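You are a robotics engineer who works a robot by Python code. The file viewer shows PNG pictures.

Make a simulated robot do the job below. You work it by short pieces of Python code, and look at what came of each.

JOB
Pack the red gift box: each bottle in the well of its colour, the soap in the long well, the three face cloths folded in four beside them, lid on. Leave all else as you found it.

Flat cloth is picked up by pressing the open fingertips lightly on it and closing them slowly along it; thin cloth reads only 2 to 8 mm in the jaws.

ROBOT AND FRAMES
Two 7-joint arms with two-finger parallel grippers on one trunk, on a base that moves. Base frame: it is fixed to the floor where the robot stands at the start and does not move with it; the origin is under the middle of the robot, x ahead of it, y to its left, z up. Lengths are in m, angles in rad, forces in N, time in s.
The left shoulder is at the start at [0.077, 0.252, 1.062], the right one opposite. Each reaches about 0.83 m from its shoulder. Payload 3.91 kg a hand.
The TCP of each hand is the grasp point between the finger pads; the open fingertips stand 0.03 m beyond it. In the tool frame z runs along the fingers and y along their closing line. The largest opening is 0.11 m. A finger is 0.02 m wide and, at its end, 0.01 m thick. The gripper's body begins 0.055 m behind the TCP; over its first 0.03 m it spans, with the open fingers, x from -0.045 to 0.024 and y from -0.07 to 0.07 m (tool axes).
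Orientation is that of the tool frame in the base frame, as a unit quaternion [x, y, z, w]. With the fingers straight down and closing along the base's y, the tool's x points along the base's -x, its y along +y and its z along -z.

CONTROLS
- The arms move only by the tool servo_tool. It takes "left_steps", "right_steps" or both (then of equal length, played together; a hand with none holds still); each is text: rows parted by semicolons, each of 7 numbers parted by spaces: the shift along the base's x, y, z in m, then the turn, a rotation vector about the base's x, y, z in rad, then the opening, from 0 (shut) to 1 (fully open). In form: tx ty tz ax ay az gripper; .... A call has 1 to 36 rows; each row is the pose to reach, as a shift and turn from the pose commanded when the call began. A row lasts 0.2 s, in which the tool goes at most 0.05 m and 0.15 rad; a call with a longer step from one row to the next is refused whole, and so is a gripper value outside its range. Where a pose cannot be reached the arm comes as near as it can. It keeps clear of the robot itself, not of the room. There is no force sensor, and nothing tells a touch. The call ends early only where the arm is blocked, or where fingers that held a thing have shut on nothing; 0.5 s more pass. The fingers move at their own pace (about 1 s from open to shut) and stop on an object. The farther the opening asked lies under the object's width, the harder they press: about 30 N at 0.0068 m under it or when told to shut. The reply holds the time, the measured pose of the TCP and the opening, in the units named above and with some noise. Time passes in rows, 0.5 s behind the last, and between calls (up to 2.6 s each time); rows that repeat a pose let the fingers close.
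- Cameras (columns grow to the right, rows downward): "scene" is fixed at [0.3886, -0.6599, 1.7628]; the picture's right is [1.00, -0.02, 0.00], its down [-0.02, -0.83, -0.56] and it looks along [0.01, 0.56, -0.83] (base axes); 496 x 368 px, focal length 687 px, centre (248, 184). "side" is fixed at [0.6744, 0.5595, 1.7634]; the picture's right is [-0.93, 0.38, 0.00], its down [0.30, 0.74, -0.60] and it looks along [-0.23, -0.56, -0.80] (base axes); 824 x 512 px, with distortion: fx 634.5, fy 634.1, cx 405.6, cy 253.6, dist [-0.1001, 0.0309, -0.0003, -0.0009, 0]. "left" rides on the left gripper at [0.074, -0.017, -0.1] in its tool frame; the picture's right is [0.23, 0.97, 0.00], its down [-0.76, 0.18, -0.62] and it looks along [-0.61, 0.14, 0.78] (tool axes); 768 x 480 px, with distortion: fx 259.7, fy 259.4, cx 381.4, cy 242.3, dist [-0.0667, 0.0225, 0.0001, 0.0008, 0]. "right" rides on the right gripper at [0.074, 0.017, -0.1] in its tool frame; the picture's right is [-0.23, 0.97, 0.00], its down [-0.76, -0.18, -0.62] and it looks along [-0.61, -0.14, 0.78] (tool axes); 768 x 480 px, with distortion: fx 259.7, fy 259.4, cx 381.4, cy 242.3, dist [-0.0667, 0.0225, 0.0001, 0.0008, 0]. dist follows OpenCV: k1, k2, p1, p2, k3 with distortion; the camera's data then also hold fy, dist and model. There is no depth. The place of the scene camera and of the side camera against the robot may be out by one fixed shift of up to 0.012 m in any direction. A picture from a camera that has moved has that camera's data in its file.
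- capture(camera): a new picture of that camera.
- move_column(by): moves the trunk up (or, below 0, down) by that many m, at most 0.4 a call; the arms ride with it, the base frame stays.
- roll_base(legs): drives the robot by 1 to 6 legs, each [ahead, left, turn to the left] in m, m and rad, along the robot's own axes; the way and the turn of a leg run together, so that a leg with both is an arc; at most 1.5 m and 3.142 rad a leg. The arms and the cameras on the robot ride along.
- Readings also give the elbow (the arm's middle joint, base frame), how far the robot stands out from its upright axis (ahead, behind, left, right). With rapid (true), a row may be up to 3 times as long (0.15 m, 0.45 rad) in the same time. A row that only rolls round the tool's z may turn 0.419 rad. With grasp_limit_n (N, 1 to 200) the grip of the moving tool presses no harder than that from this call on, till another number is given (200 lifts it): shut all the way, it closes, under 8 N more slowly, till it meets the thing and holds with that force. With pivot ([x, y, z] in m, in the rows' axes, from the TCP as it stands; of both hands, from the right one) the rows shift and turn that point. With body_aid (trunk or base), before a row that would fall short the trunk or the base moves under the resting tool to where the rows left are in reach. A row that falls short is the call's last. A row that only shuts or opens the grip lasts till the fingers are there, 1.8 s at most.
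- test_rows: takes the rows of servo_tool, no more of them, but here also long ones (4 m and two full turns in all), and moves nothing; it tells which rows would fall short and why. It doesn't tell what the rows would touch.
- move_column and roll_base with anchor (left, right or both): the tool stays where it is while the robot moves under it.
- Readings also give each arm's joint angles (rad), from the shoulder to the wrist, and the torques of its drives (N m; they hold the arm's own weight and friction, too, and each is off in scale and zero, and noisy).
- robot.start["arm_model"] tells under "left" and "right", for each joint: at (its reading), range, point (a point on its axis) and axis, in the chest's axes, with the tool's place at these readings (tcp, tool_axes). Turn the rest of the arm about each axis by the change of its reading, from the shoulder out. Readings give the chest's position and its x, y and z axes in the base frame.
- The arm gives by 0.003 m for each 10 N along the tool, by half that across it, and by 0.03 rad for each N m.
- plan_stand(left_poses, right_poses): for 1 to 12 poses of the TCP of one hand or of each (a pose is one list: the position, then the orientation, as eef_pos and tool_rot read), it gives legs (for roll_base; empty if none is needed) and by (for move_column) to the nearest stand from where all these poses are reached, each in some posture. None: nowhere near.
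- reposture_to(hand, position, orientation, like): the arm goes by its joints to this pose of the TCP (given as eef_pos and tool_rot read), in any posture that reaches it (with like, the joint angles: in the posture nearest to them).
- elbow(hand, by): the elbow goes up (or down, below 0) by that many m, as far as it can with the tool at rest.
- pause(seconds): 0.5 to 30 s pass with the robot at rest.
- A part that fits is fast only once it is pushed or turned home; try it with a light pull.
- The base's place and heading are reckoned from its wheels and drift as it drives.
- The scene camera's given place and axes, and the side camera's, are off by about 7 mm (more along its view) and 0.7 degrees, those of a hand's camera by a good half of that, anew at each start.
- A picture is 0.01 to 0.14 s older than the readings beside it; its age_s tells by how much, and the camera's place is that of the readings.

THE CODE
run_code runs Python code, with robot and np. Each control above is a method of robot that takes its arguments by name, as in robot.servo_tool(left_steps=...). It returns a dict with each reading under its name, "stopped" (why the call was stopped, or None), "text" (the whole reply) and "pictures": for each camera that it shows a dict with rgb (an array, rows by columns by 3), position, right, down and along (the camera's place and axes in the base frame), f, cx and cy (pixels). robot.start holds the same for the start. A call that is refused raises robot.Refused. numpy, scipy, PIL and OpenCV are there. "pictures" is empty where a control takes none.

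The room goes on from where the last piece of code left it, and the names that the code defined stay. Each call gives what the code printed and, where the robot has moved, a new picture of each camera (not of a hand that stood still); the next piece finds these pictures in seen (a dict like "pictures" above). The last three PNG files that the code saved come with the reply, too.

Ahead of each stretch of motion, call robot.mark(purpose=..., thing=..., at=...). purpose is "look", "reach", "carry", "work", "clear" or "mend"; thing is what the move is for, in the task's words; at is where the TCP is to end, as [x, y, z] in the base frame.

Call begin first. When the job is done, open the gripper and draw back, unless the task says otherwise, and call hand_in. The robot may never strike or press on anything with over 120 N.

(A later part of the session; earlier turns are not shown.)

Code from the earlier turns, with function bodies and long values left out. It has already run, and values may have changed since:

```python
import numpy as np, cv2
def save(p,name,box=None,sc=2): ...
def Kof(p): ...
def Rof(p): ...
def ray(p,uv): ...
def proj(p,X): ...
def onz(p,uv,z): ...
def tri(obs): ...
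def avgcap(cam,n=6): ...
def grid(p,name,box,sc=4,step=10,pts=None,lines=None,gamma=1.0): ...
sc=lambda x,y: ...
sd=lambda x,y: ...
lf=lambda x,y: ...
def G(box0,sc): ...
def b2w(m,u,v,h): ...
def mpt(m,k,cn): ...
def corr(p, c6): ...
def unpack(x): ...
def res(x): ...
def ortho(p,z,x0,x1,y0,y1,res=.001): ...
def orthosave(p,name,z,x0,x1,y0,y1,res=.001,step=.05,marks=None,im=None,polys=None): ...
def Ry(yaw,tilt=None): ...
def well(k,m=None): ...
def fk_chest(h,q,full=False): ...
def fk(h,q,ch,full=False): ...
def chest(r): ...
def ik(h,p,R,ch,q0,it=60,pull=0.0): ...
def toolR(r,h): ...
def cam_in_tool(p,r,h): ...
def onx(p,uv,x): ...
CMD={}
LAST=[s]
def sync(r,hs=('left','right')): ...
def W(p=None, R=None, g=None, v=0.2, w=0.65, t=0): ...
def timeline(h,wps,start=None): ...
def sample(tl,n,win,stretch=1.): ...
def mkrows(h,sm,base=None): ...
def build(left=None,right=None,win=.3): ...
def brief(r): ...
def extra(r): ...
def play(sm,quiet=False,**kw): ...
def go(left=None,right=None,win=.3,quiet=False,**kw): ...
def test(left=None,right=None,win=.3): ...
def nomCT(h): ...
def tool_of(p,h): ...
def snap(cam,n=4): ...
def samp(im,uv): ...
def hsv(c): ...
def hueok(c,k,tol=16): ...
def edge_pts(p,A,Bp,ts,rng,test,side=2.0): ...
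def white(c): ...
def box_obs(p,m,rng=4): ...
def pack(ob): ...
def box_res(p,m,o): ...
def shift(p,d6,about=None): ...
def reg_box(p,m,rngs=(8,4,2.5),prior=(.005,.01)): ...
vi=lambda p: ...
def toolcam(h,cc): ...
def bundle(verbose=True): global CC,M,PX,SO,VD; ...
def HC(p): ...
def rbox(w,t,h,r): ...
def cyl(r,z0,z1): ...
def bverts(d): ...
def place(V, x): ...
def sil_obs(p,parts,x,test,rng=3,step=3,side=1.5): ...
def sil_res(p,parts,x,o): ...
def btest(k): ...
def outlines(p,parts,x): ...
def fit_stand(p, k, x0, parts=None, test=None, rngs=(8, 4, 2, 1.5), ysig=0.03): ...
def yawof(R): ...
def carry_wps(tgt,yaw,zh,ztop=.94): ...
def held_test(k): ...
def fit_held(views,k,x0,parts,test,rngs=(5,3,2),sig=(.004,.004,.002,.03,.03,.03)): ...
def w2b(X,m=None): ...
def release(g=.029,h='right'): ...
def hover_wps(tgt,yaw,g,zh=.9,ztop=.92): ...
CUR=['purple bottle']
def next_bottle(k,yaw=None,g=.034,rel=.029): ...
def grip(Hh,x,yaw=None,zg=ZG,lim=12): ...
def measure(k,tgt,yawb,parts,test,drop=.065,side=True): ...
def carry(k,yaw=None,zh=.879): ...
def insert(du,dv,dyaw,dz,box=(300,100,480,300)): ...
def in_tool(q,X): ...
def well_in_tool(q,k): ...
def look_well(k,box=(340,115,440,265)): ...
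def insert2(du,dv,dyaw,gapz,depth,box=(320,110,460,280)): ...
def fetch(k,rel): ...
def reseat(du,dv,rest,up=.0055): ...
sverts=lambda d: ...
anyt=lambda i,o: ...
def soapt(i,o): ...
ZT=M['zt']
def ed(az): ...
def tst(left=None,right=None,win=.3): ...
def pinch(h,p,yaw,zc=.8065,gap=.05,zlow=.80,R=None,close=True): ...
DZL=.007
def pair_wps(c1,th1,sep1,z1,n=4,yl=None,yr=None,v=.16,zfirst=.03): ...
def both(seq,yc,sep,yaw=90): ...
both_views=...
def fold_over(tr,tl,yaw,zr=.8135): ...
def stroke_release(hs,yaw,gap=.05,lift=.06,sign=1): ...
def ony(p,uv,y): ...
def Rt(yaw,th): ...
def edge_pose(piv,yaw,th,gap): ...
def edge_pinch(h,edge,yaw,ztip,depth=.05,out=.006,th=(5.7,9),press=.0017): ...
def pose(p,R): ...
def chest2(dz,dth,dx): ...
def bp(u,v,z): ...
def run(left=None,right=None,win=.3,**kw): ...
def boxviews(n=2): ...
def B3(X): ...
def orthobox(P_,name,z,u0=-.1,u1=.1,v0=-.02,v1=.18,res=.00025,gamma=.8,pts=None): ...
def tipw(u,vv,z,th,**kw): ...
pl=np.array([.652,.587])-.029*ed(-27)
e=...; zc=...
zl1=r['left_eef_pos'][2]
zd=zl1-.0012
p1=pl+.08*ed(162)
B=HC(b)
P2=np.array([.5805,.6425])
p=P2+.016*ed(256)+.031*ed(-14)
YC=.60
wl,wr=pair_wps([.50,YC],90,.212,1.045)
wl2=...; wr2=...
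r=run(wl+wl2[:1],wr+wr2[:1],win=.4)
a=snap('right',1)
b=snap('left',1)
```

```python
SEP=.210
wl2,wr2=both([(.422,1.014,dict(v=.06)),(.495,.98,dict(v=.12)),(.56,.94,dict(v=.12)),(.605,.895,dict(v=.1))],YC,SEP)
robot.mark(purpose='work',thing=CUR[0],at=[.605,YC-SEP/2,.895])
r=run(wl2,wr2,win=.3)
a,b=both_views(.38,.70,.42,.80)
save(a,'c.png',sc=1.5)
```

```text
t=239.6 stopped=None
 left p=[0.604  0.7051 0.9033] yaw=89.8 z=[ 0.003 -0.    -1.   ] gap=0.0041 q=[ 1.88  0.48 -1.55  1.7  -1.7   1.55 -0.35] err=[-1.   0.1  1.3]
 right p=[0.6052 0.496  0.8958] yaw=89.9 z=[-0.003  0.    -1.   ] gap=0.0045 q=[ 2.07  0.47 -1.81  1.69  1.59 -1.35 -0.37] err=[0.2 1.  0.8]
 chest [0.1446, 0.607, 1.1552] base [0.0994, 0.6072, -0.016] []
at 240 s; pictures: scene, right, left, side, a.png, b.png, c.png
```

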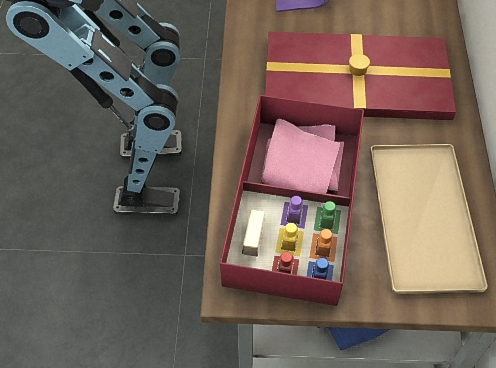

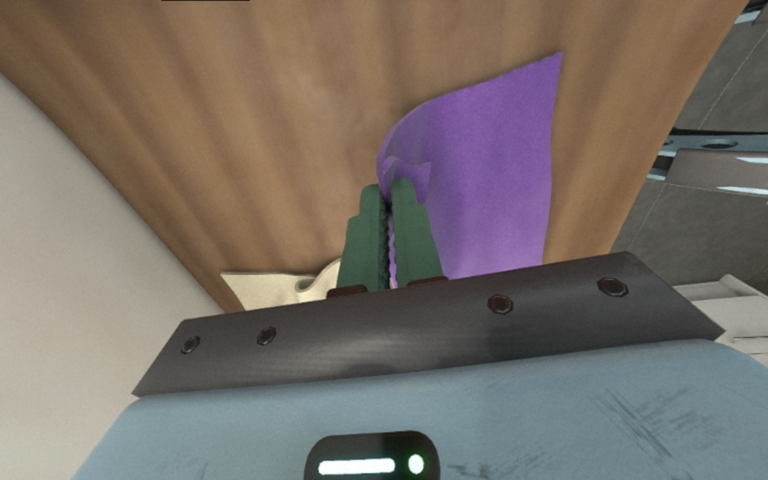

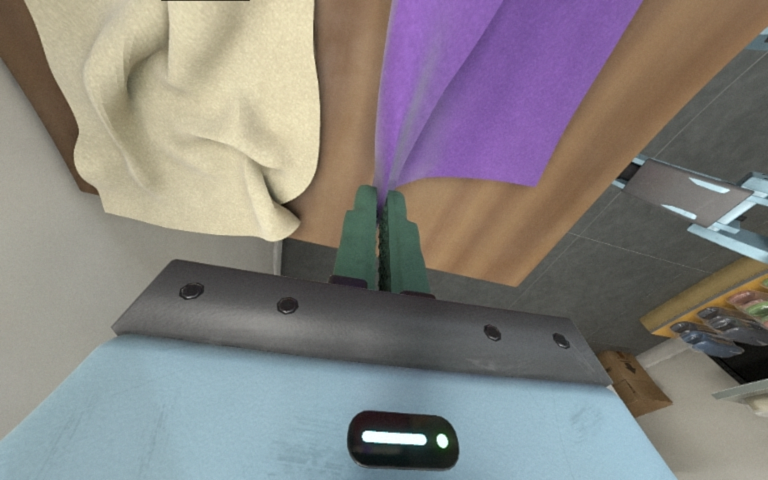

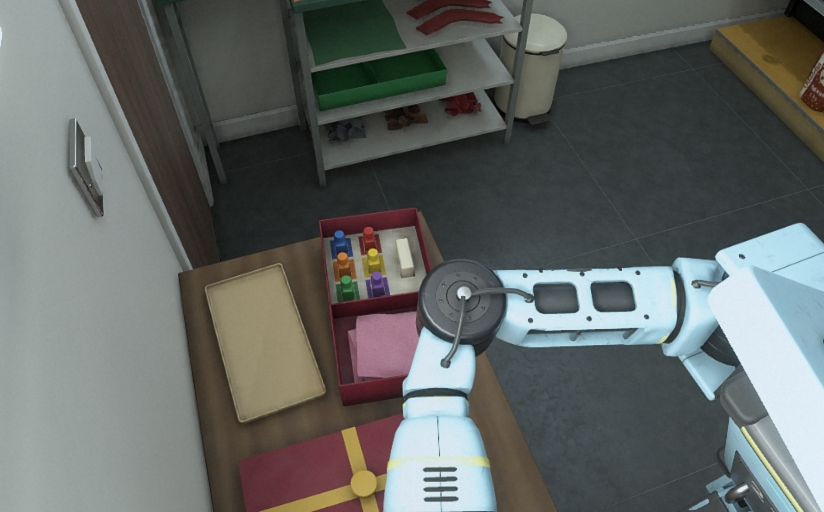

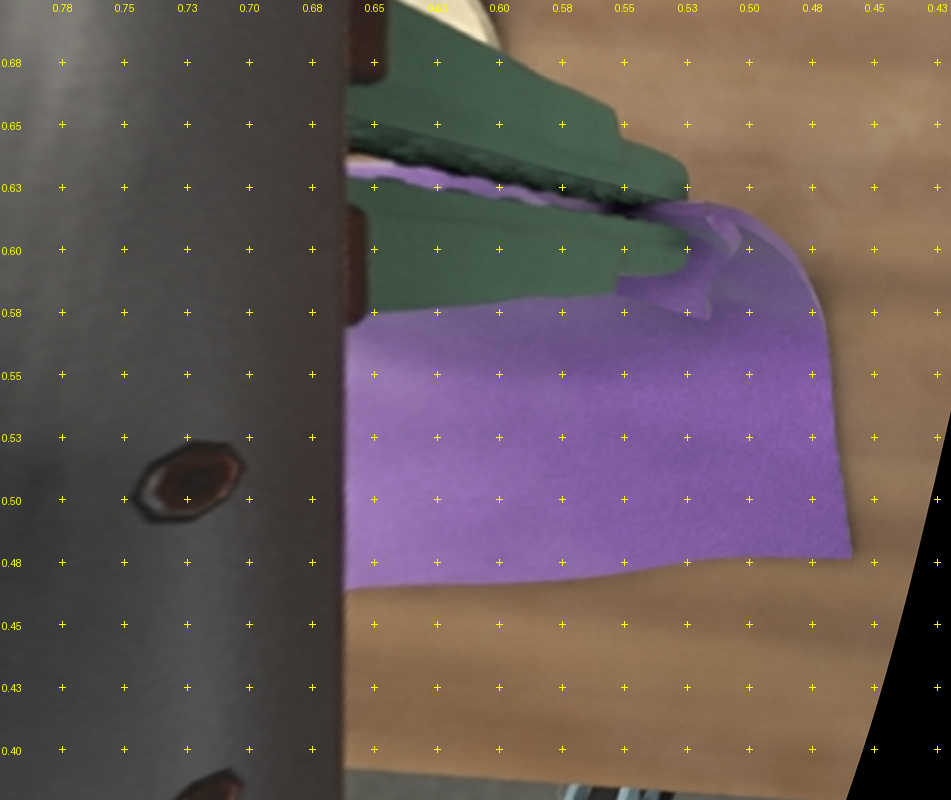

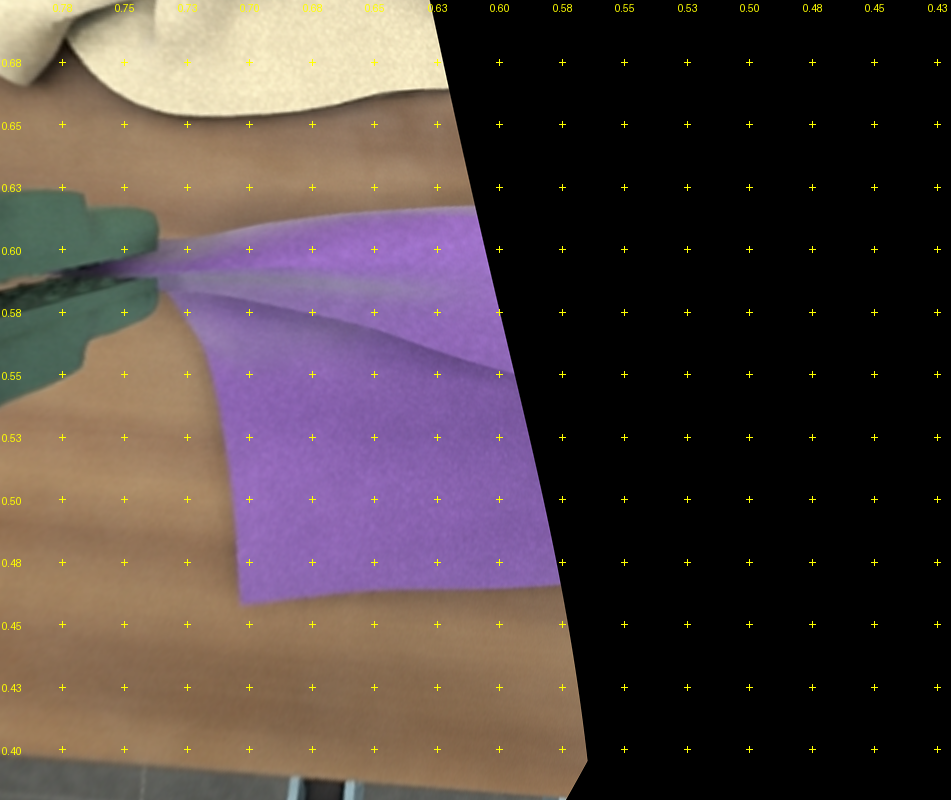

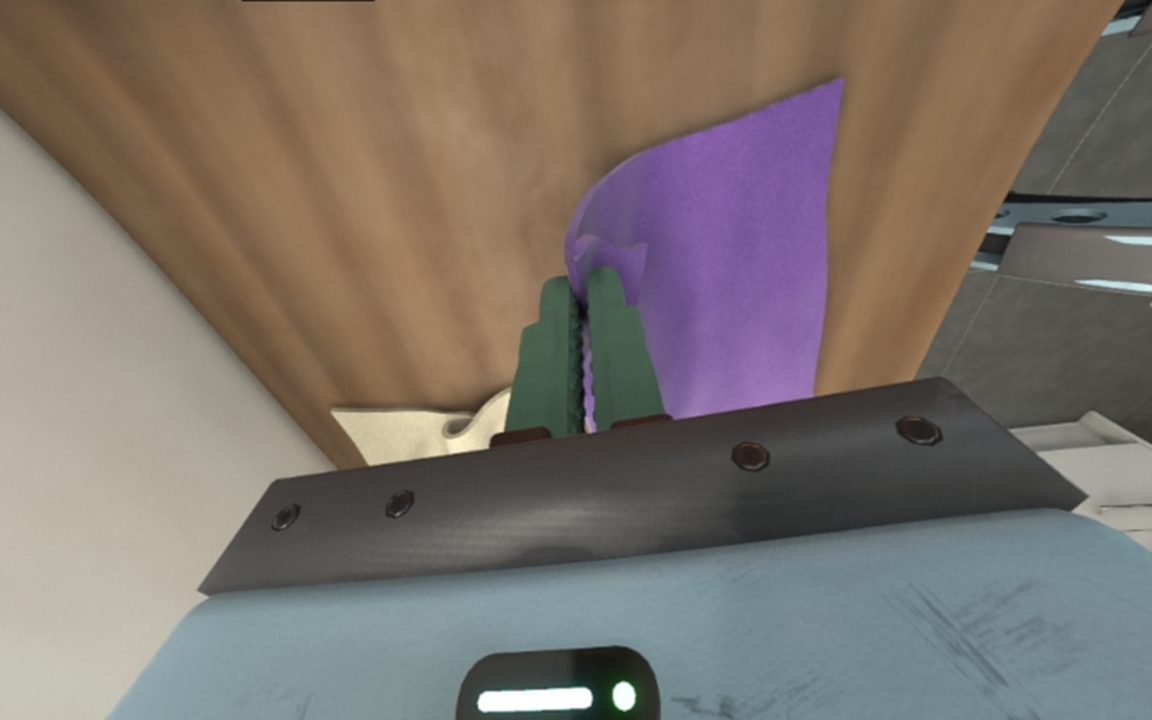

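```python
def foldback(BR,BL,dr,dl,sep,mr=.017,zt=.801,th=-20):
    BR,BL=np.array(BR),np.array(BL); t=(BL-BR)/np.linalg.norm(BL-BR); n=np.array([t[1],-t[0]]); yaw=np.degrees(np.arctan2(t[1],t[0]))
    tr=BR+dr*n+mr*t; tl=BL+dl*n-mr*t; c=(tr+tl)/2; e=(tl-tr)/np.linalg.norm(tl-tr); tr,tl=c-e*sep/2,c+e*sep/2
    out={}
    for h,T,dz in(('right',tr,0),('left',tl,DZL)):
        p0,R0,_=CMD[h]; tip0=p0+R0.apply([0,0,.03]); y0=yawof(R0); ws=[]
        for f,fz in((.3,.22),(.72,.62),(1,1)):
            R=Rt(y0+(yaw-y0)*f,th*f); tip=np.r_[tip0[:2]+(T-tip0[:2])*f,tip0[2]+(zt+dz-tip0[2])*fz]
            ws.append(W(tip-R.apply([0,0,.03]),R,t=.5))
        out[h]=ws
    print(tr,tl,yaw); return out['left'],out['right']
wl,wr=foldback((.4765,.459),(.458,.7035),.047,.031,.2095)
robot.mark(purpose='work',thing=CUR[0],at=[*map(float,wr[-1]['p'])])
r=run(wl,wr,win=.3)
a,b=both_views(.42,.66,.42,.76,res=.0003)
save(a,'c.png',sc=1.5)
```

```text
[0.5219 0.4806] [0.4904 0.6877] 94.32701846151349
t=241.8 stopped=None
 left p=[0.4804 0.6863 0.8362] yaw=94.4 z=[ 0.339  0.027 -0.94 ] gap=0.0040 q=[ 1.75  0.48 -1.77  2.24 -2.29  1.59  0.34] err=[ 0.3 -0.7  0. ]
 right p=[0.5115 0.481  0.8304] yaw=94.2 z=[ 0.338  0.034 -0.941] gap=0.0044 q=[ 1.98  0.6  -2.    2.22  0.88 -1.26  0.14] err=[-0.2  1.1  1.2]
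 chest [0.1452, 0.6069, 1.1544] base [0.0994, 0.6072, -0.016] []
at 242 s; pictures: scene, right, left, side, a.png, b.png, c.png
```

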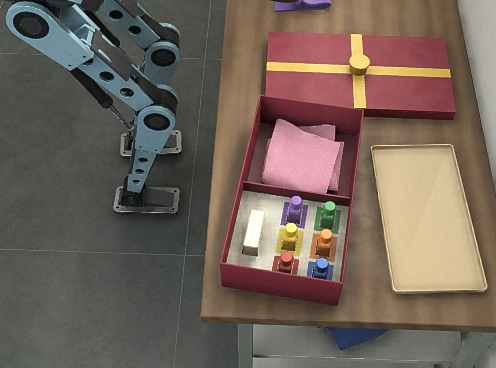

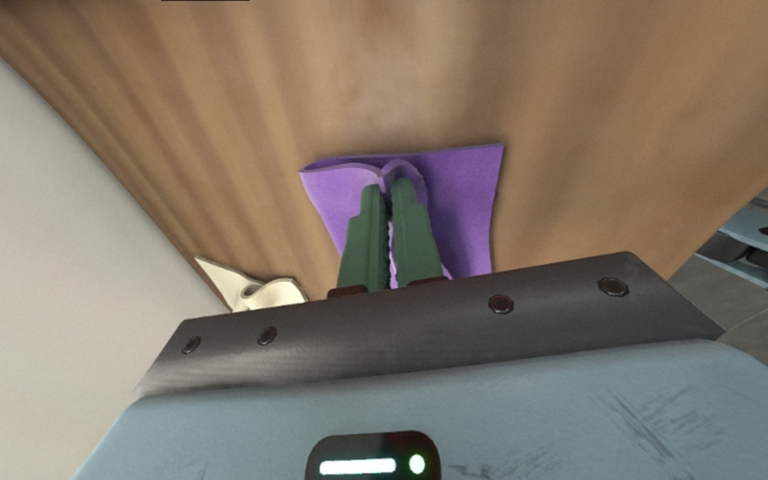

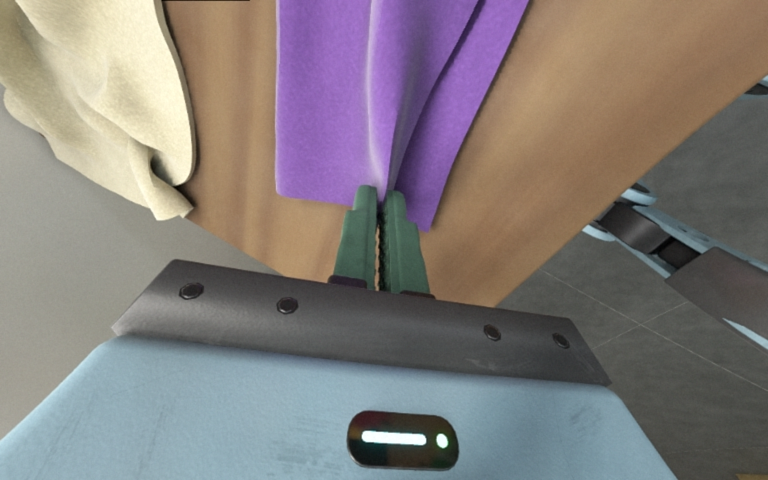

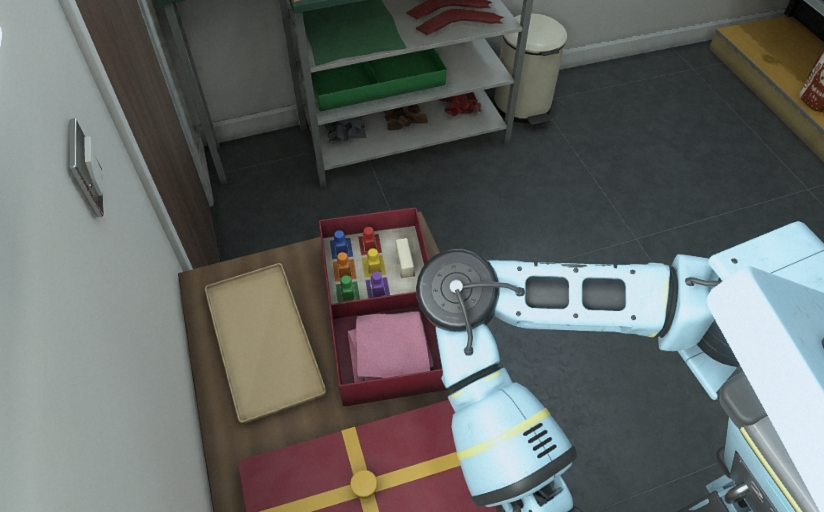

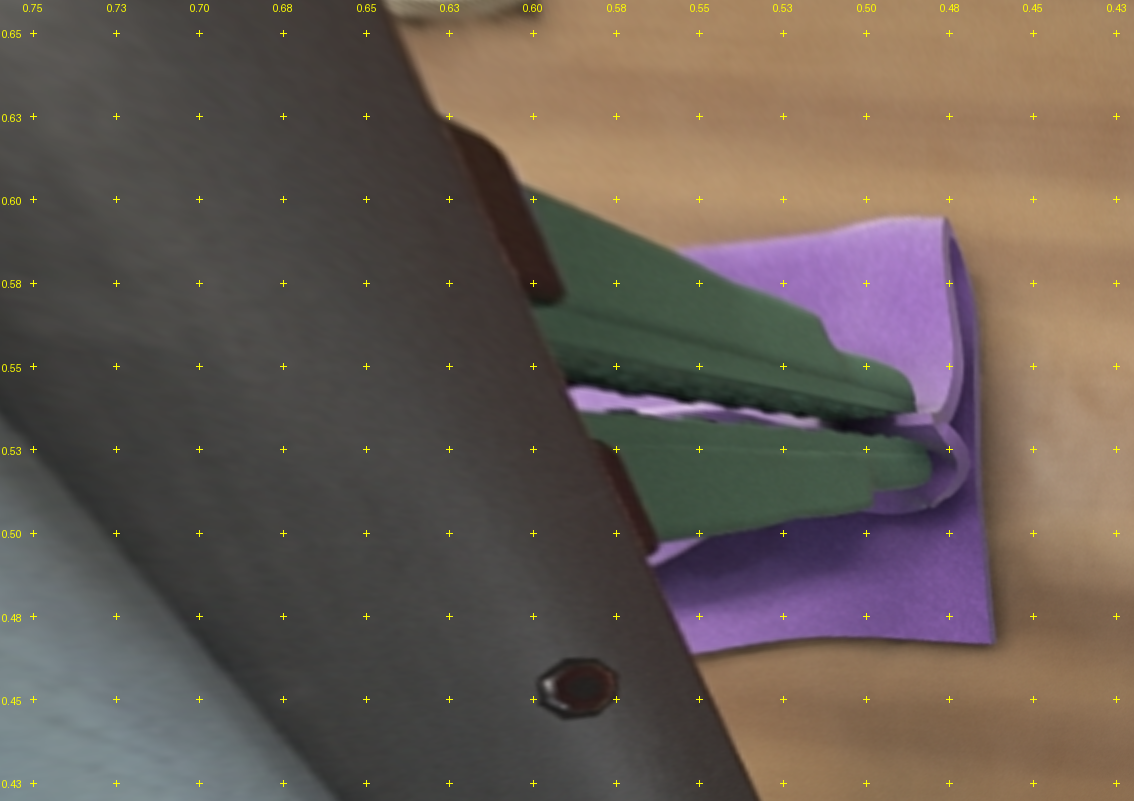

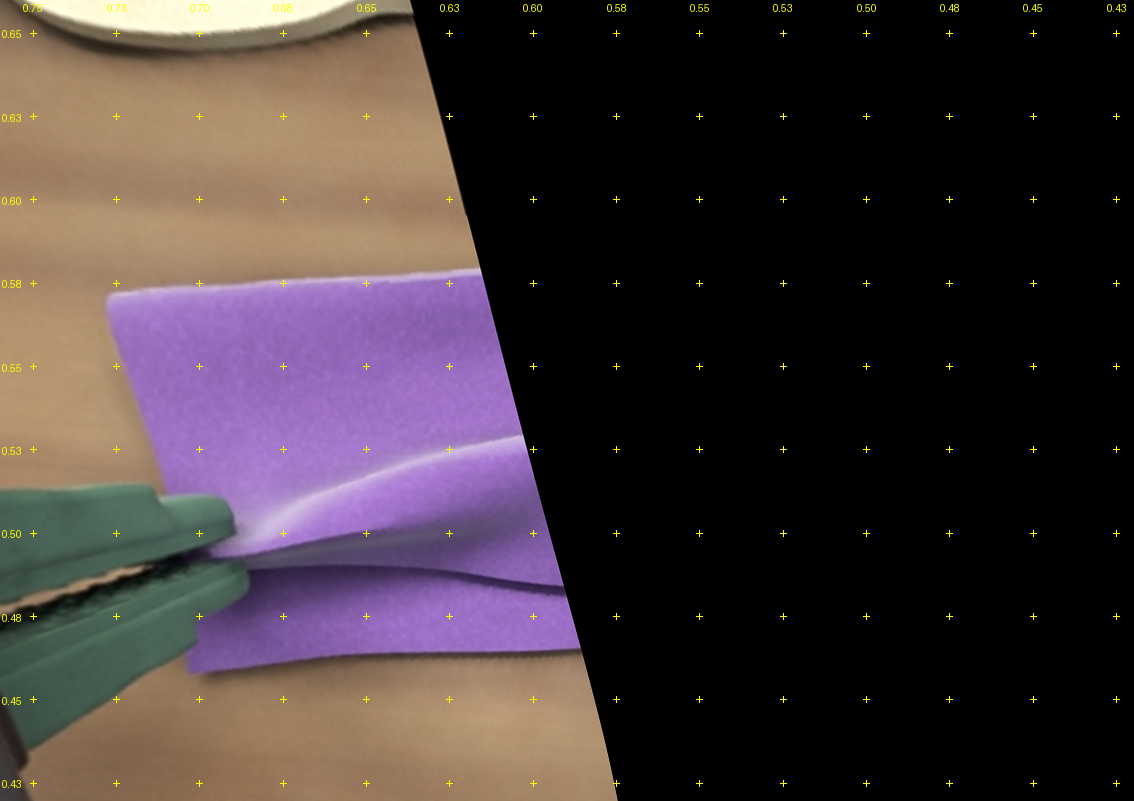

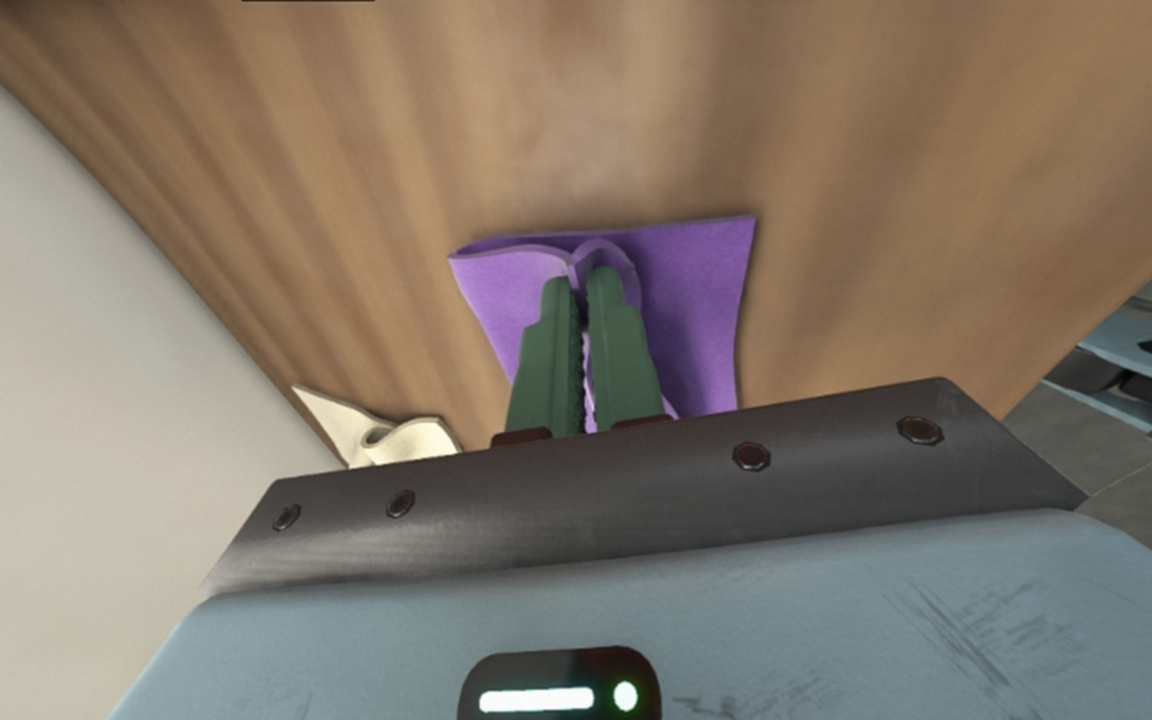

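```python
a=snap('right',6); b=snap('left',6); A=HC(a); B=HC(b)
grid(b,'b.png',(260,140,460,260),6); grid(a,'a.png',(280,120,520,240),5)
def tool_pt(P_,h,uv,xt):
    r_=LAST[0]; R=toolR(r_,h); p=np.array(r_[h+'_eef_pos']); o=R.inv().apply(P_['position']-p); d=R.inv().apply(ray(P_,np.array(uv,float))); return o+d*(xt-o[0])/d[0]
for uv in((382,205),(381,215),(380,225),(375,236)): print(uv,tool_pt(B,'left',uv,-.016))
for uv in((382,178),(381,168),(397,160),(418,172),(420,185)): print(uv,tool_pt(A,'right',uv,.016))
for z in(.008,.011): print('crease R',onz(A,np.array([299.5,171.]),ZT+z),'crease L',onz(B,np.array([276.,187.]),ZT+DZL+z),onz(B,np.array([277.,5.]),ZT+DZL+z))
print('BR',onz(A,np.array([503.,143.5]),ZT+.002),'BL',onz(B,np.array([430.,230.]),ZT+DZL+.003))
print(A['position'],B['position'])
```

```text
(382, 205) [-0.016   0.0055  0.0572]
(381, 215) [-0.016   0.0047  0.0443]
(380, 225) [-0.016   0.0039  0.0328]
(375, 236) [-0.016   0.0009  0.0209]
(382, 178) [ 0.016  -0.0002  0.0205]
(381, 168) [ 0.016  -0.0008  0.0331]
(397, 160) [0.016  0.0079 0.0391]
(418, 172) [0.016  0.0169 0.0185]
(420, 185) [0.016  0.0163 0.0053]
crease R [0.5907 0.475  0.7845] crease L [0.5692 0.7202 0.7915] [0.5757 0.6178 0.7915]
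crease R [0.588  0.4736 0.7875] crease L [0.567  0.7179 0.7945] [0.5734 0.6177 0.7945]
BR [0.4671 0.463  0.7785] BL [0.4571 0.7017 0.7865]
[0.4729 0.4103 0.9151] [0.4689 0.613  0.9333]
at 242 s; pictures: b.png, a.png
```

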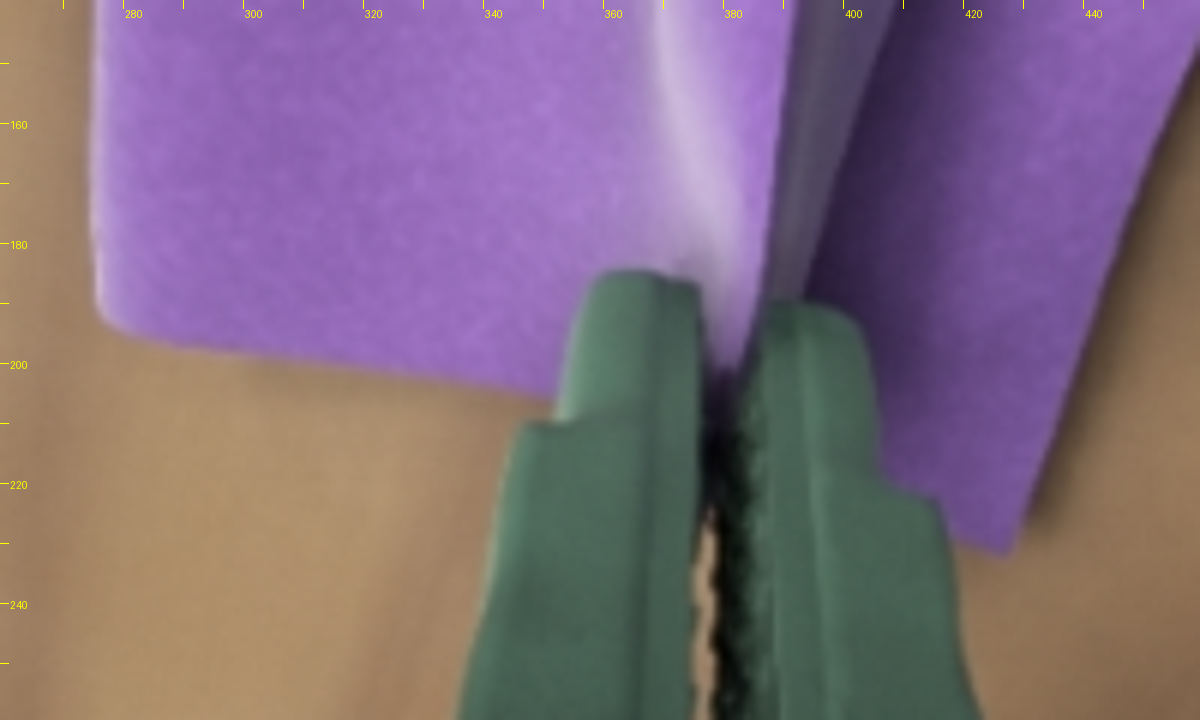

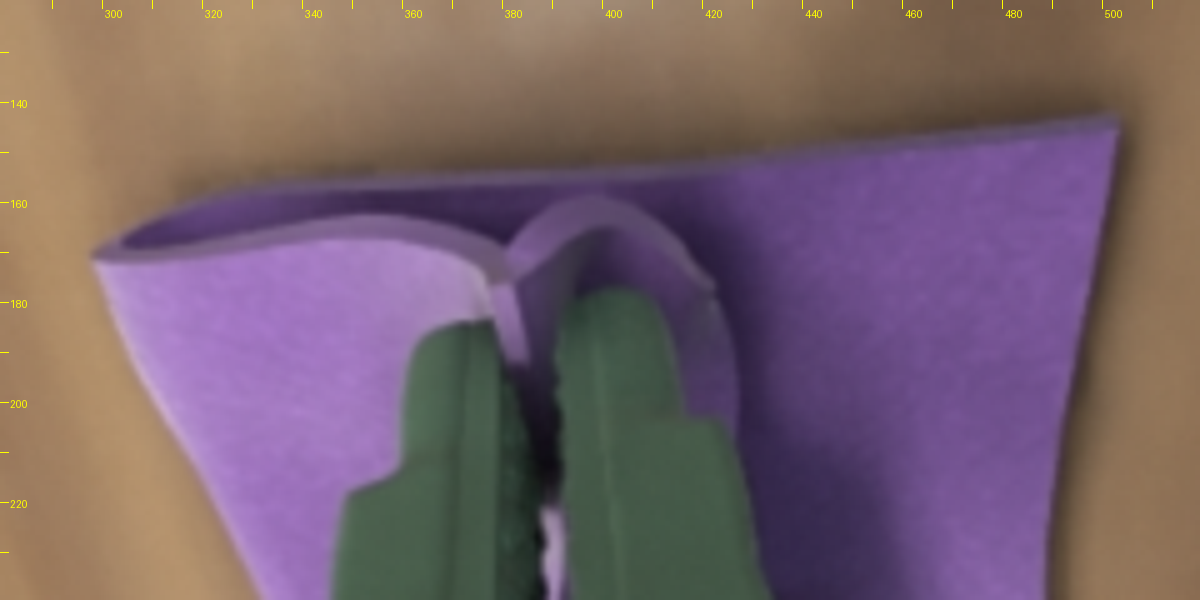

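```python
pl,Rl,_=CMD['left']; pr,Rr,_=CMD['right']
pl2=pl+[.009,.001,0]; pr2=pr+[-.003,0,0]
robot.mark(purpose='clear',thing=CUR[0],at=[*map(float,pr2+[0,0,.05])])
wl=[W(pl2,t=.3),W(pl2+[0,0,.003],g=.045,t=.6),W(pl2+[0,.012,.06],Ry(80),t=.7)]
wr=[W(pr2,t=.3),W(pr2+[0,0,.003],g=.045,t=.6),W(pr2+[.005,-.01,.06],Ry(80),t=.7)]
r=run(wl,wr,win=.15)
a,b=both_views(.42,.66,.42,.76,res=.0003)
save(a,'c.png',sc=1.5)
```

```text
t=244.3 stopped=None
 left p=[0.4887 0.7004 0.8965] yaw=80.0 z=[ 0.003  0.003 -1.   ] gap=0.0437 q=[ 1.87  0.56 -1.6   2.12 -1.74  1.55 -0.17] err=[-0.4  0.4  0.3]
 right p=[0.5133 0.4702 0.8899] yaw=79.9 z=[-0.005 -0.004 -1.   ] gap=0.0461 q=[ 2.08  0.63 -1.84  2.07  1.5  -1.34  0.04] err=[-0.4  0.3  0.7]
 chest [0.1448, 0.607, 1.1549] base [0.0994, 0.6072, -0.016] []
at 244 s; pictures: scene, right, left, side, a.png, b.png, c.png
```

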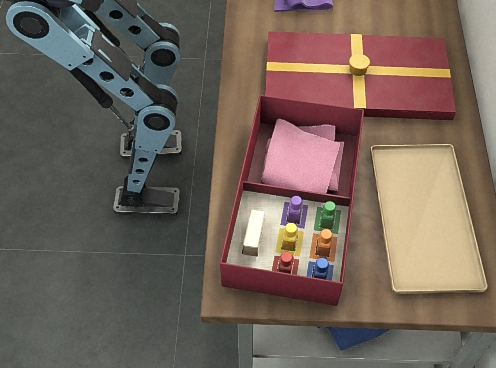

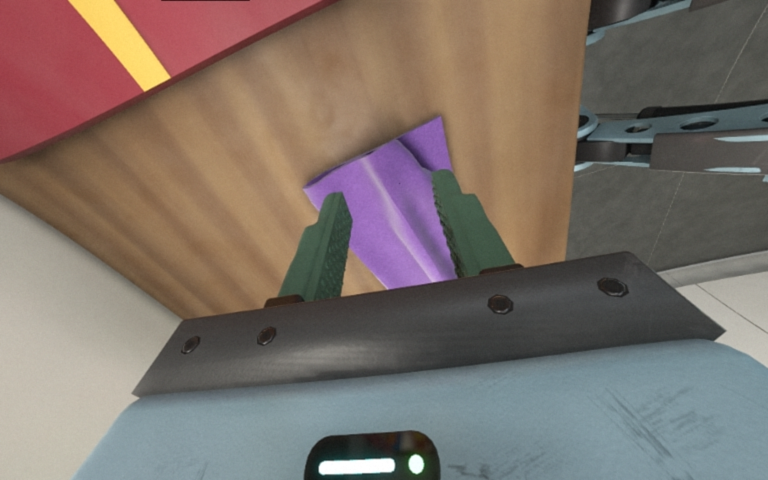

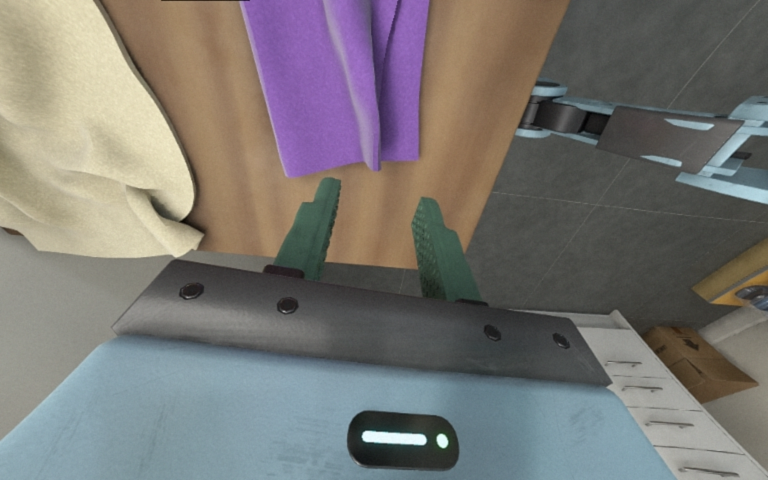

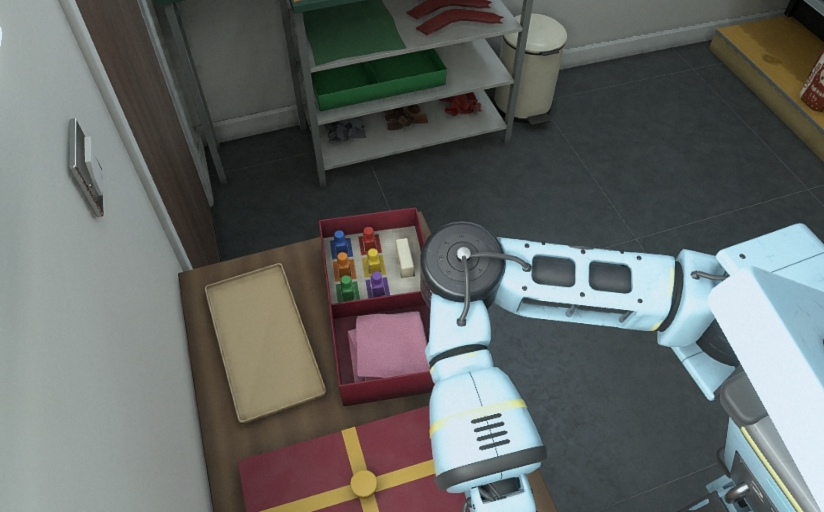

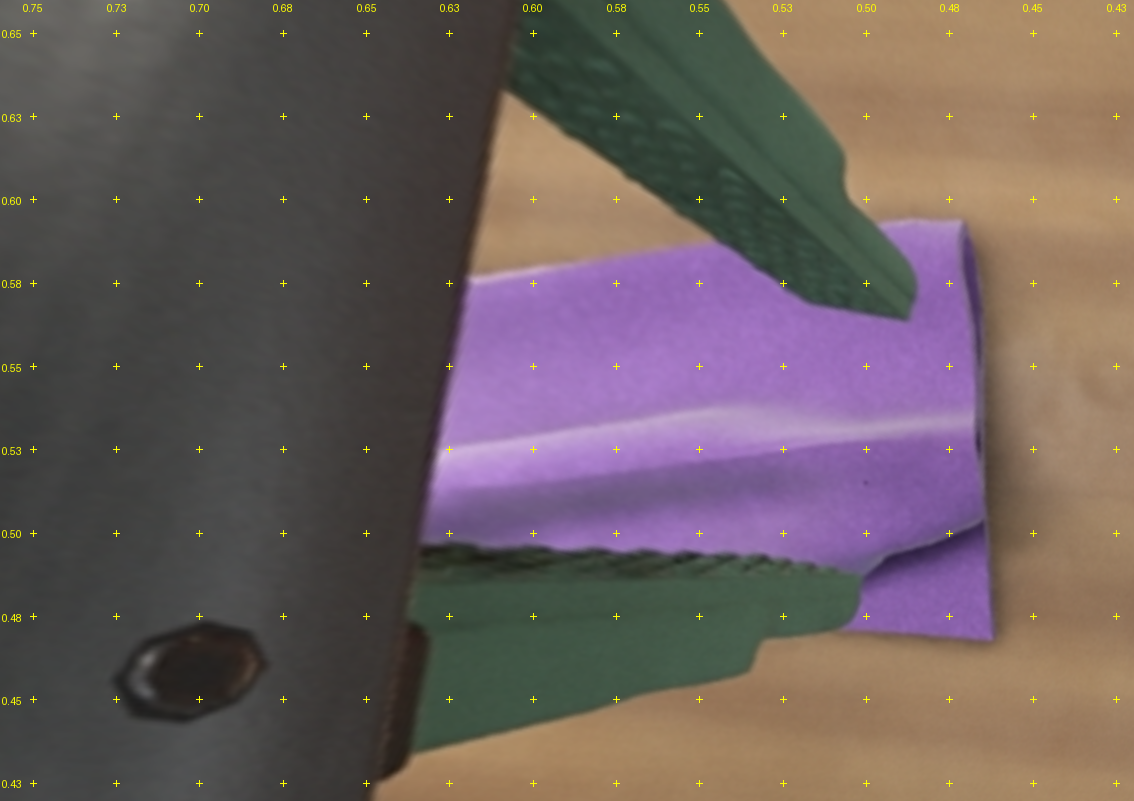

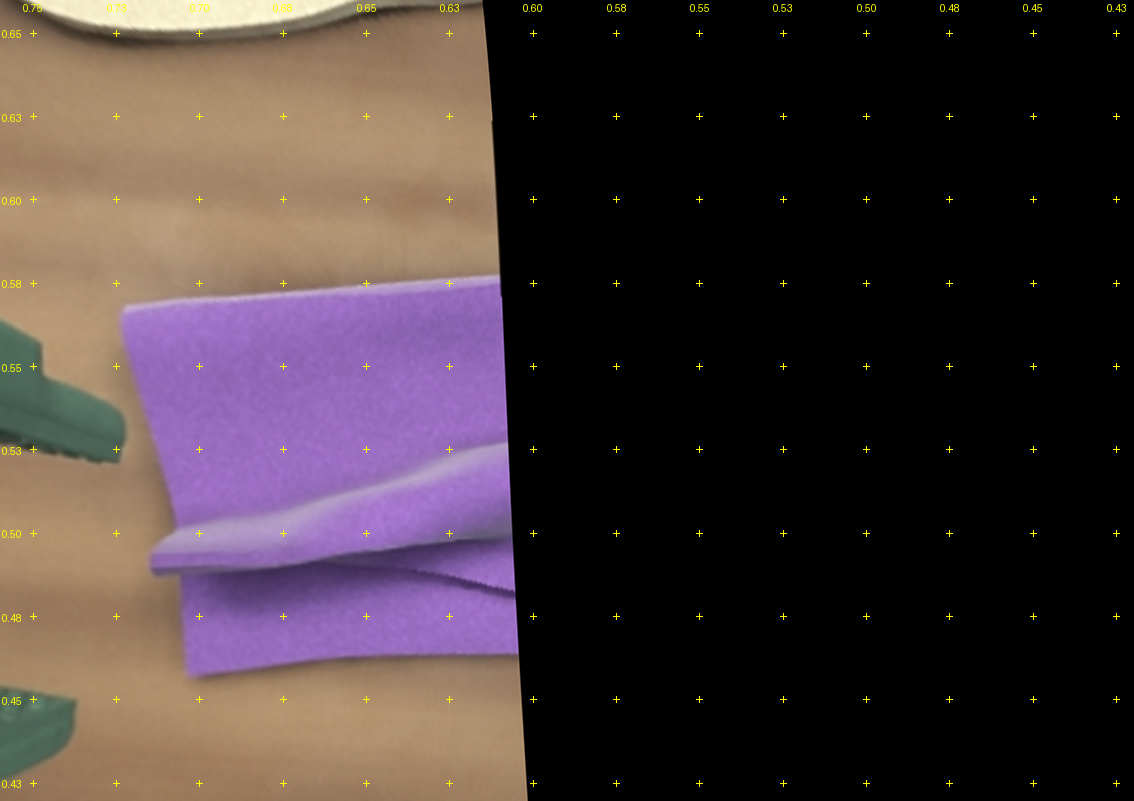

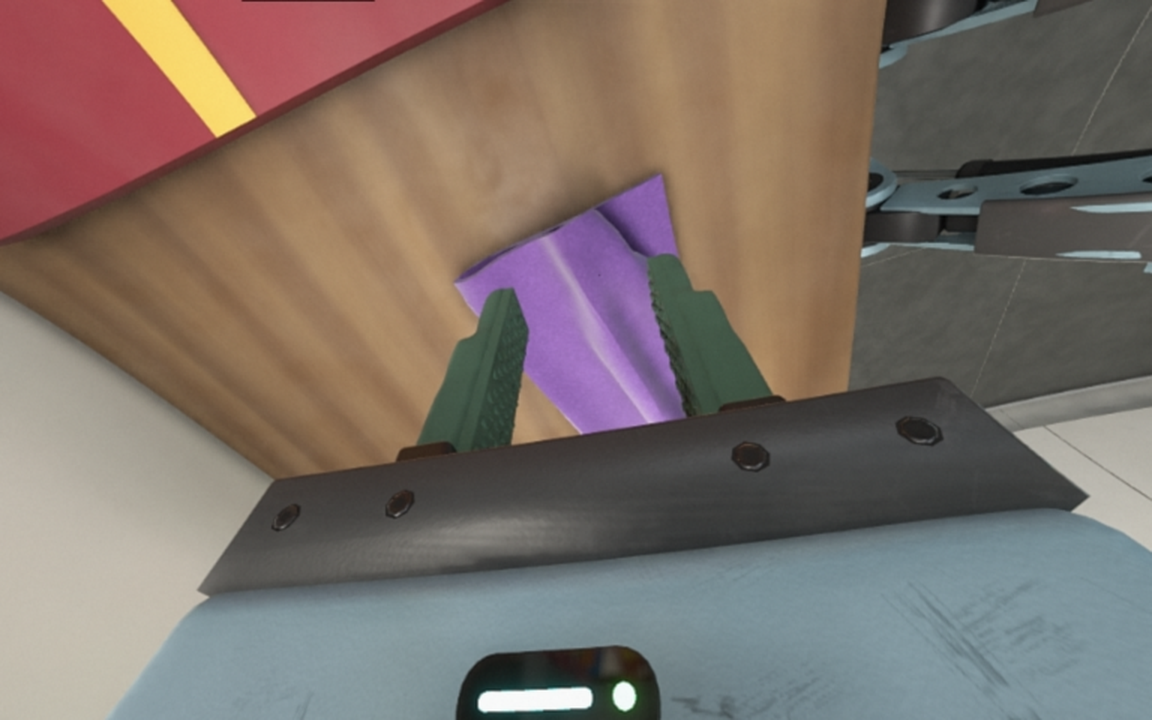

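```python
def spread_pose(anchor,yaw,gap,dh,ztip):
    th=min(6,np.degrees(dh/(gap+.01))); R=Rt(yaw,th)
    return np.r_[anchor,ztip]-R.apply([0,-(gap/2+.005),.03]),R
def spread(an,yaw,z2=.7826,dh=.004,g1=.108,first=None):
    zt={h:z2+(DZL if h=='left' else 0)-.0018 for h in an}
    ws={}
    for h in an:
        p,R=spread_pose(an[h],yaw,.012,dh,zt[h]); ws[h]=[W(p+[0,0,.03],R,.012,v=.12,t=.6),W(p+[0,0,.008],v=.07),W(p,v=.035)]
    r=run(ws.get('left'),ws.get('right'),win=.2,quiet=True)
    for h in an:
        e=r[h+'_eef_pos'][2]-CMD[h][0][2]; print(h,'press',round(e*1000,1)); zt[h]+=(e-.0018) if e>.0007 else -.0015
    sm={h:[(*spread_pose(an[h],yaw,g,dh,zt[h]),g/.11) for g in list(np.linspace(.012,g1,8)[1:])+[g1]] for h in an}
    return play(sm)
an={'right':np.array([.568,.492]),'left':np.array([.548,.687])}
robot.mark(purpose='work',thing=CUR[0],at=[.51,.488,.813])
r=spread(an,94)
a,b=both_views(.42,.66,.42,.76,res=.0003)
save(a,'c.png',sc=1.5)
```

```text
right press 2.2
left press 2.0
t=248.2 stopped=None
 left p=[0.4909 0.6825 0.8215] yaw=93.6 z=[-0.027 -0.002 -1.   ] gap=0.1079 q=[ 1.75  0.49 -1.69  2.   -1.87  1.45  0.04] err=[ 0.7 -0.5  1.5]
 right p=[0.5111 0.4885 0.815 ] yaw=94.0 z=[-0.024 -0.002 -1.   ] gap=0.1085 q=[ 1.94  0.55 -1.91  1.97  1.37 -1.25 -0.18] err=[0.9 0.5 1.8]
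 chest [0.1453, 0.6069, 1.1533] base [0.0994, 0.6072, -0.016] []
at 248 s; pictures: scene, right, left, side, a.png, b.png, c.png
```

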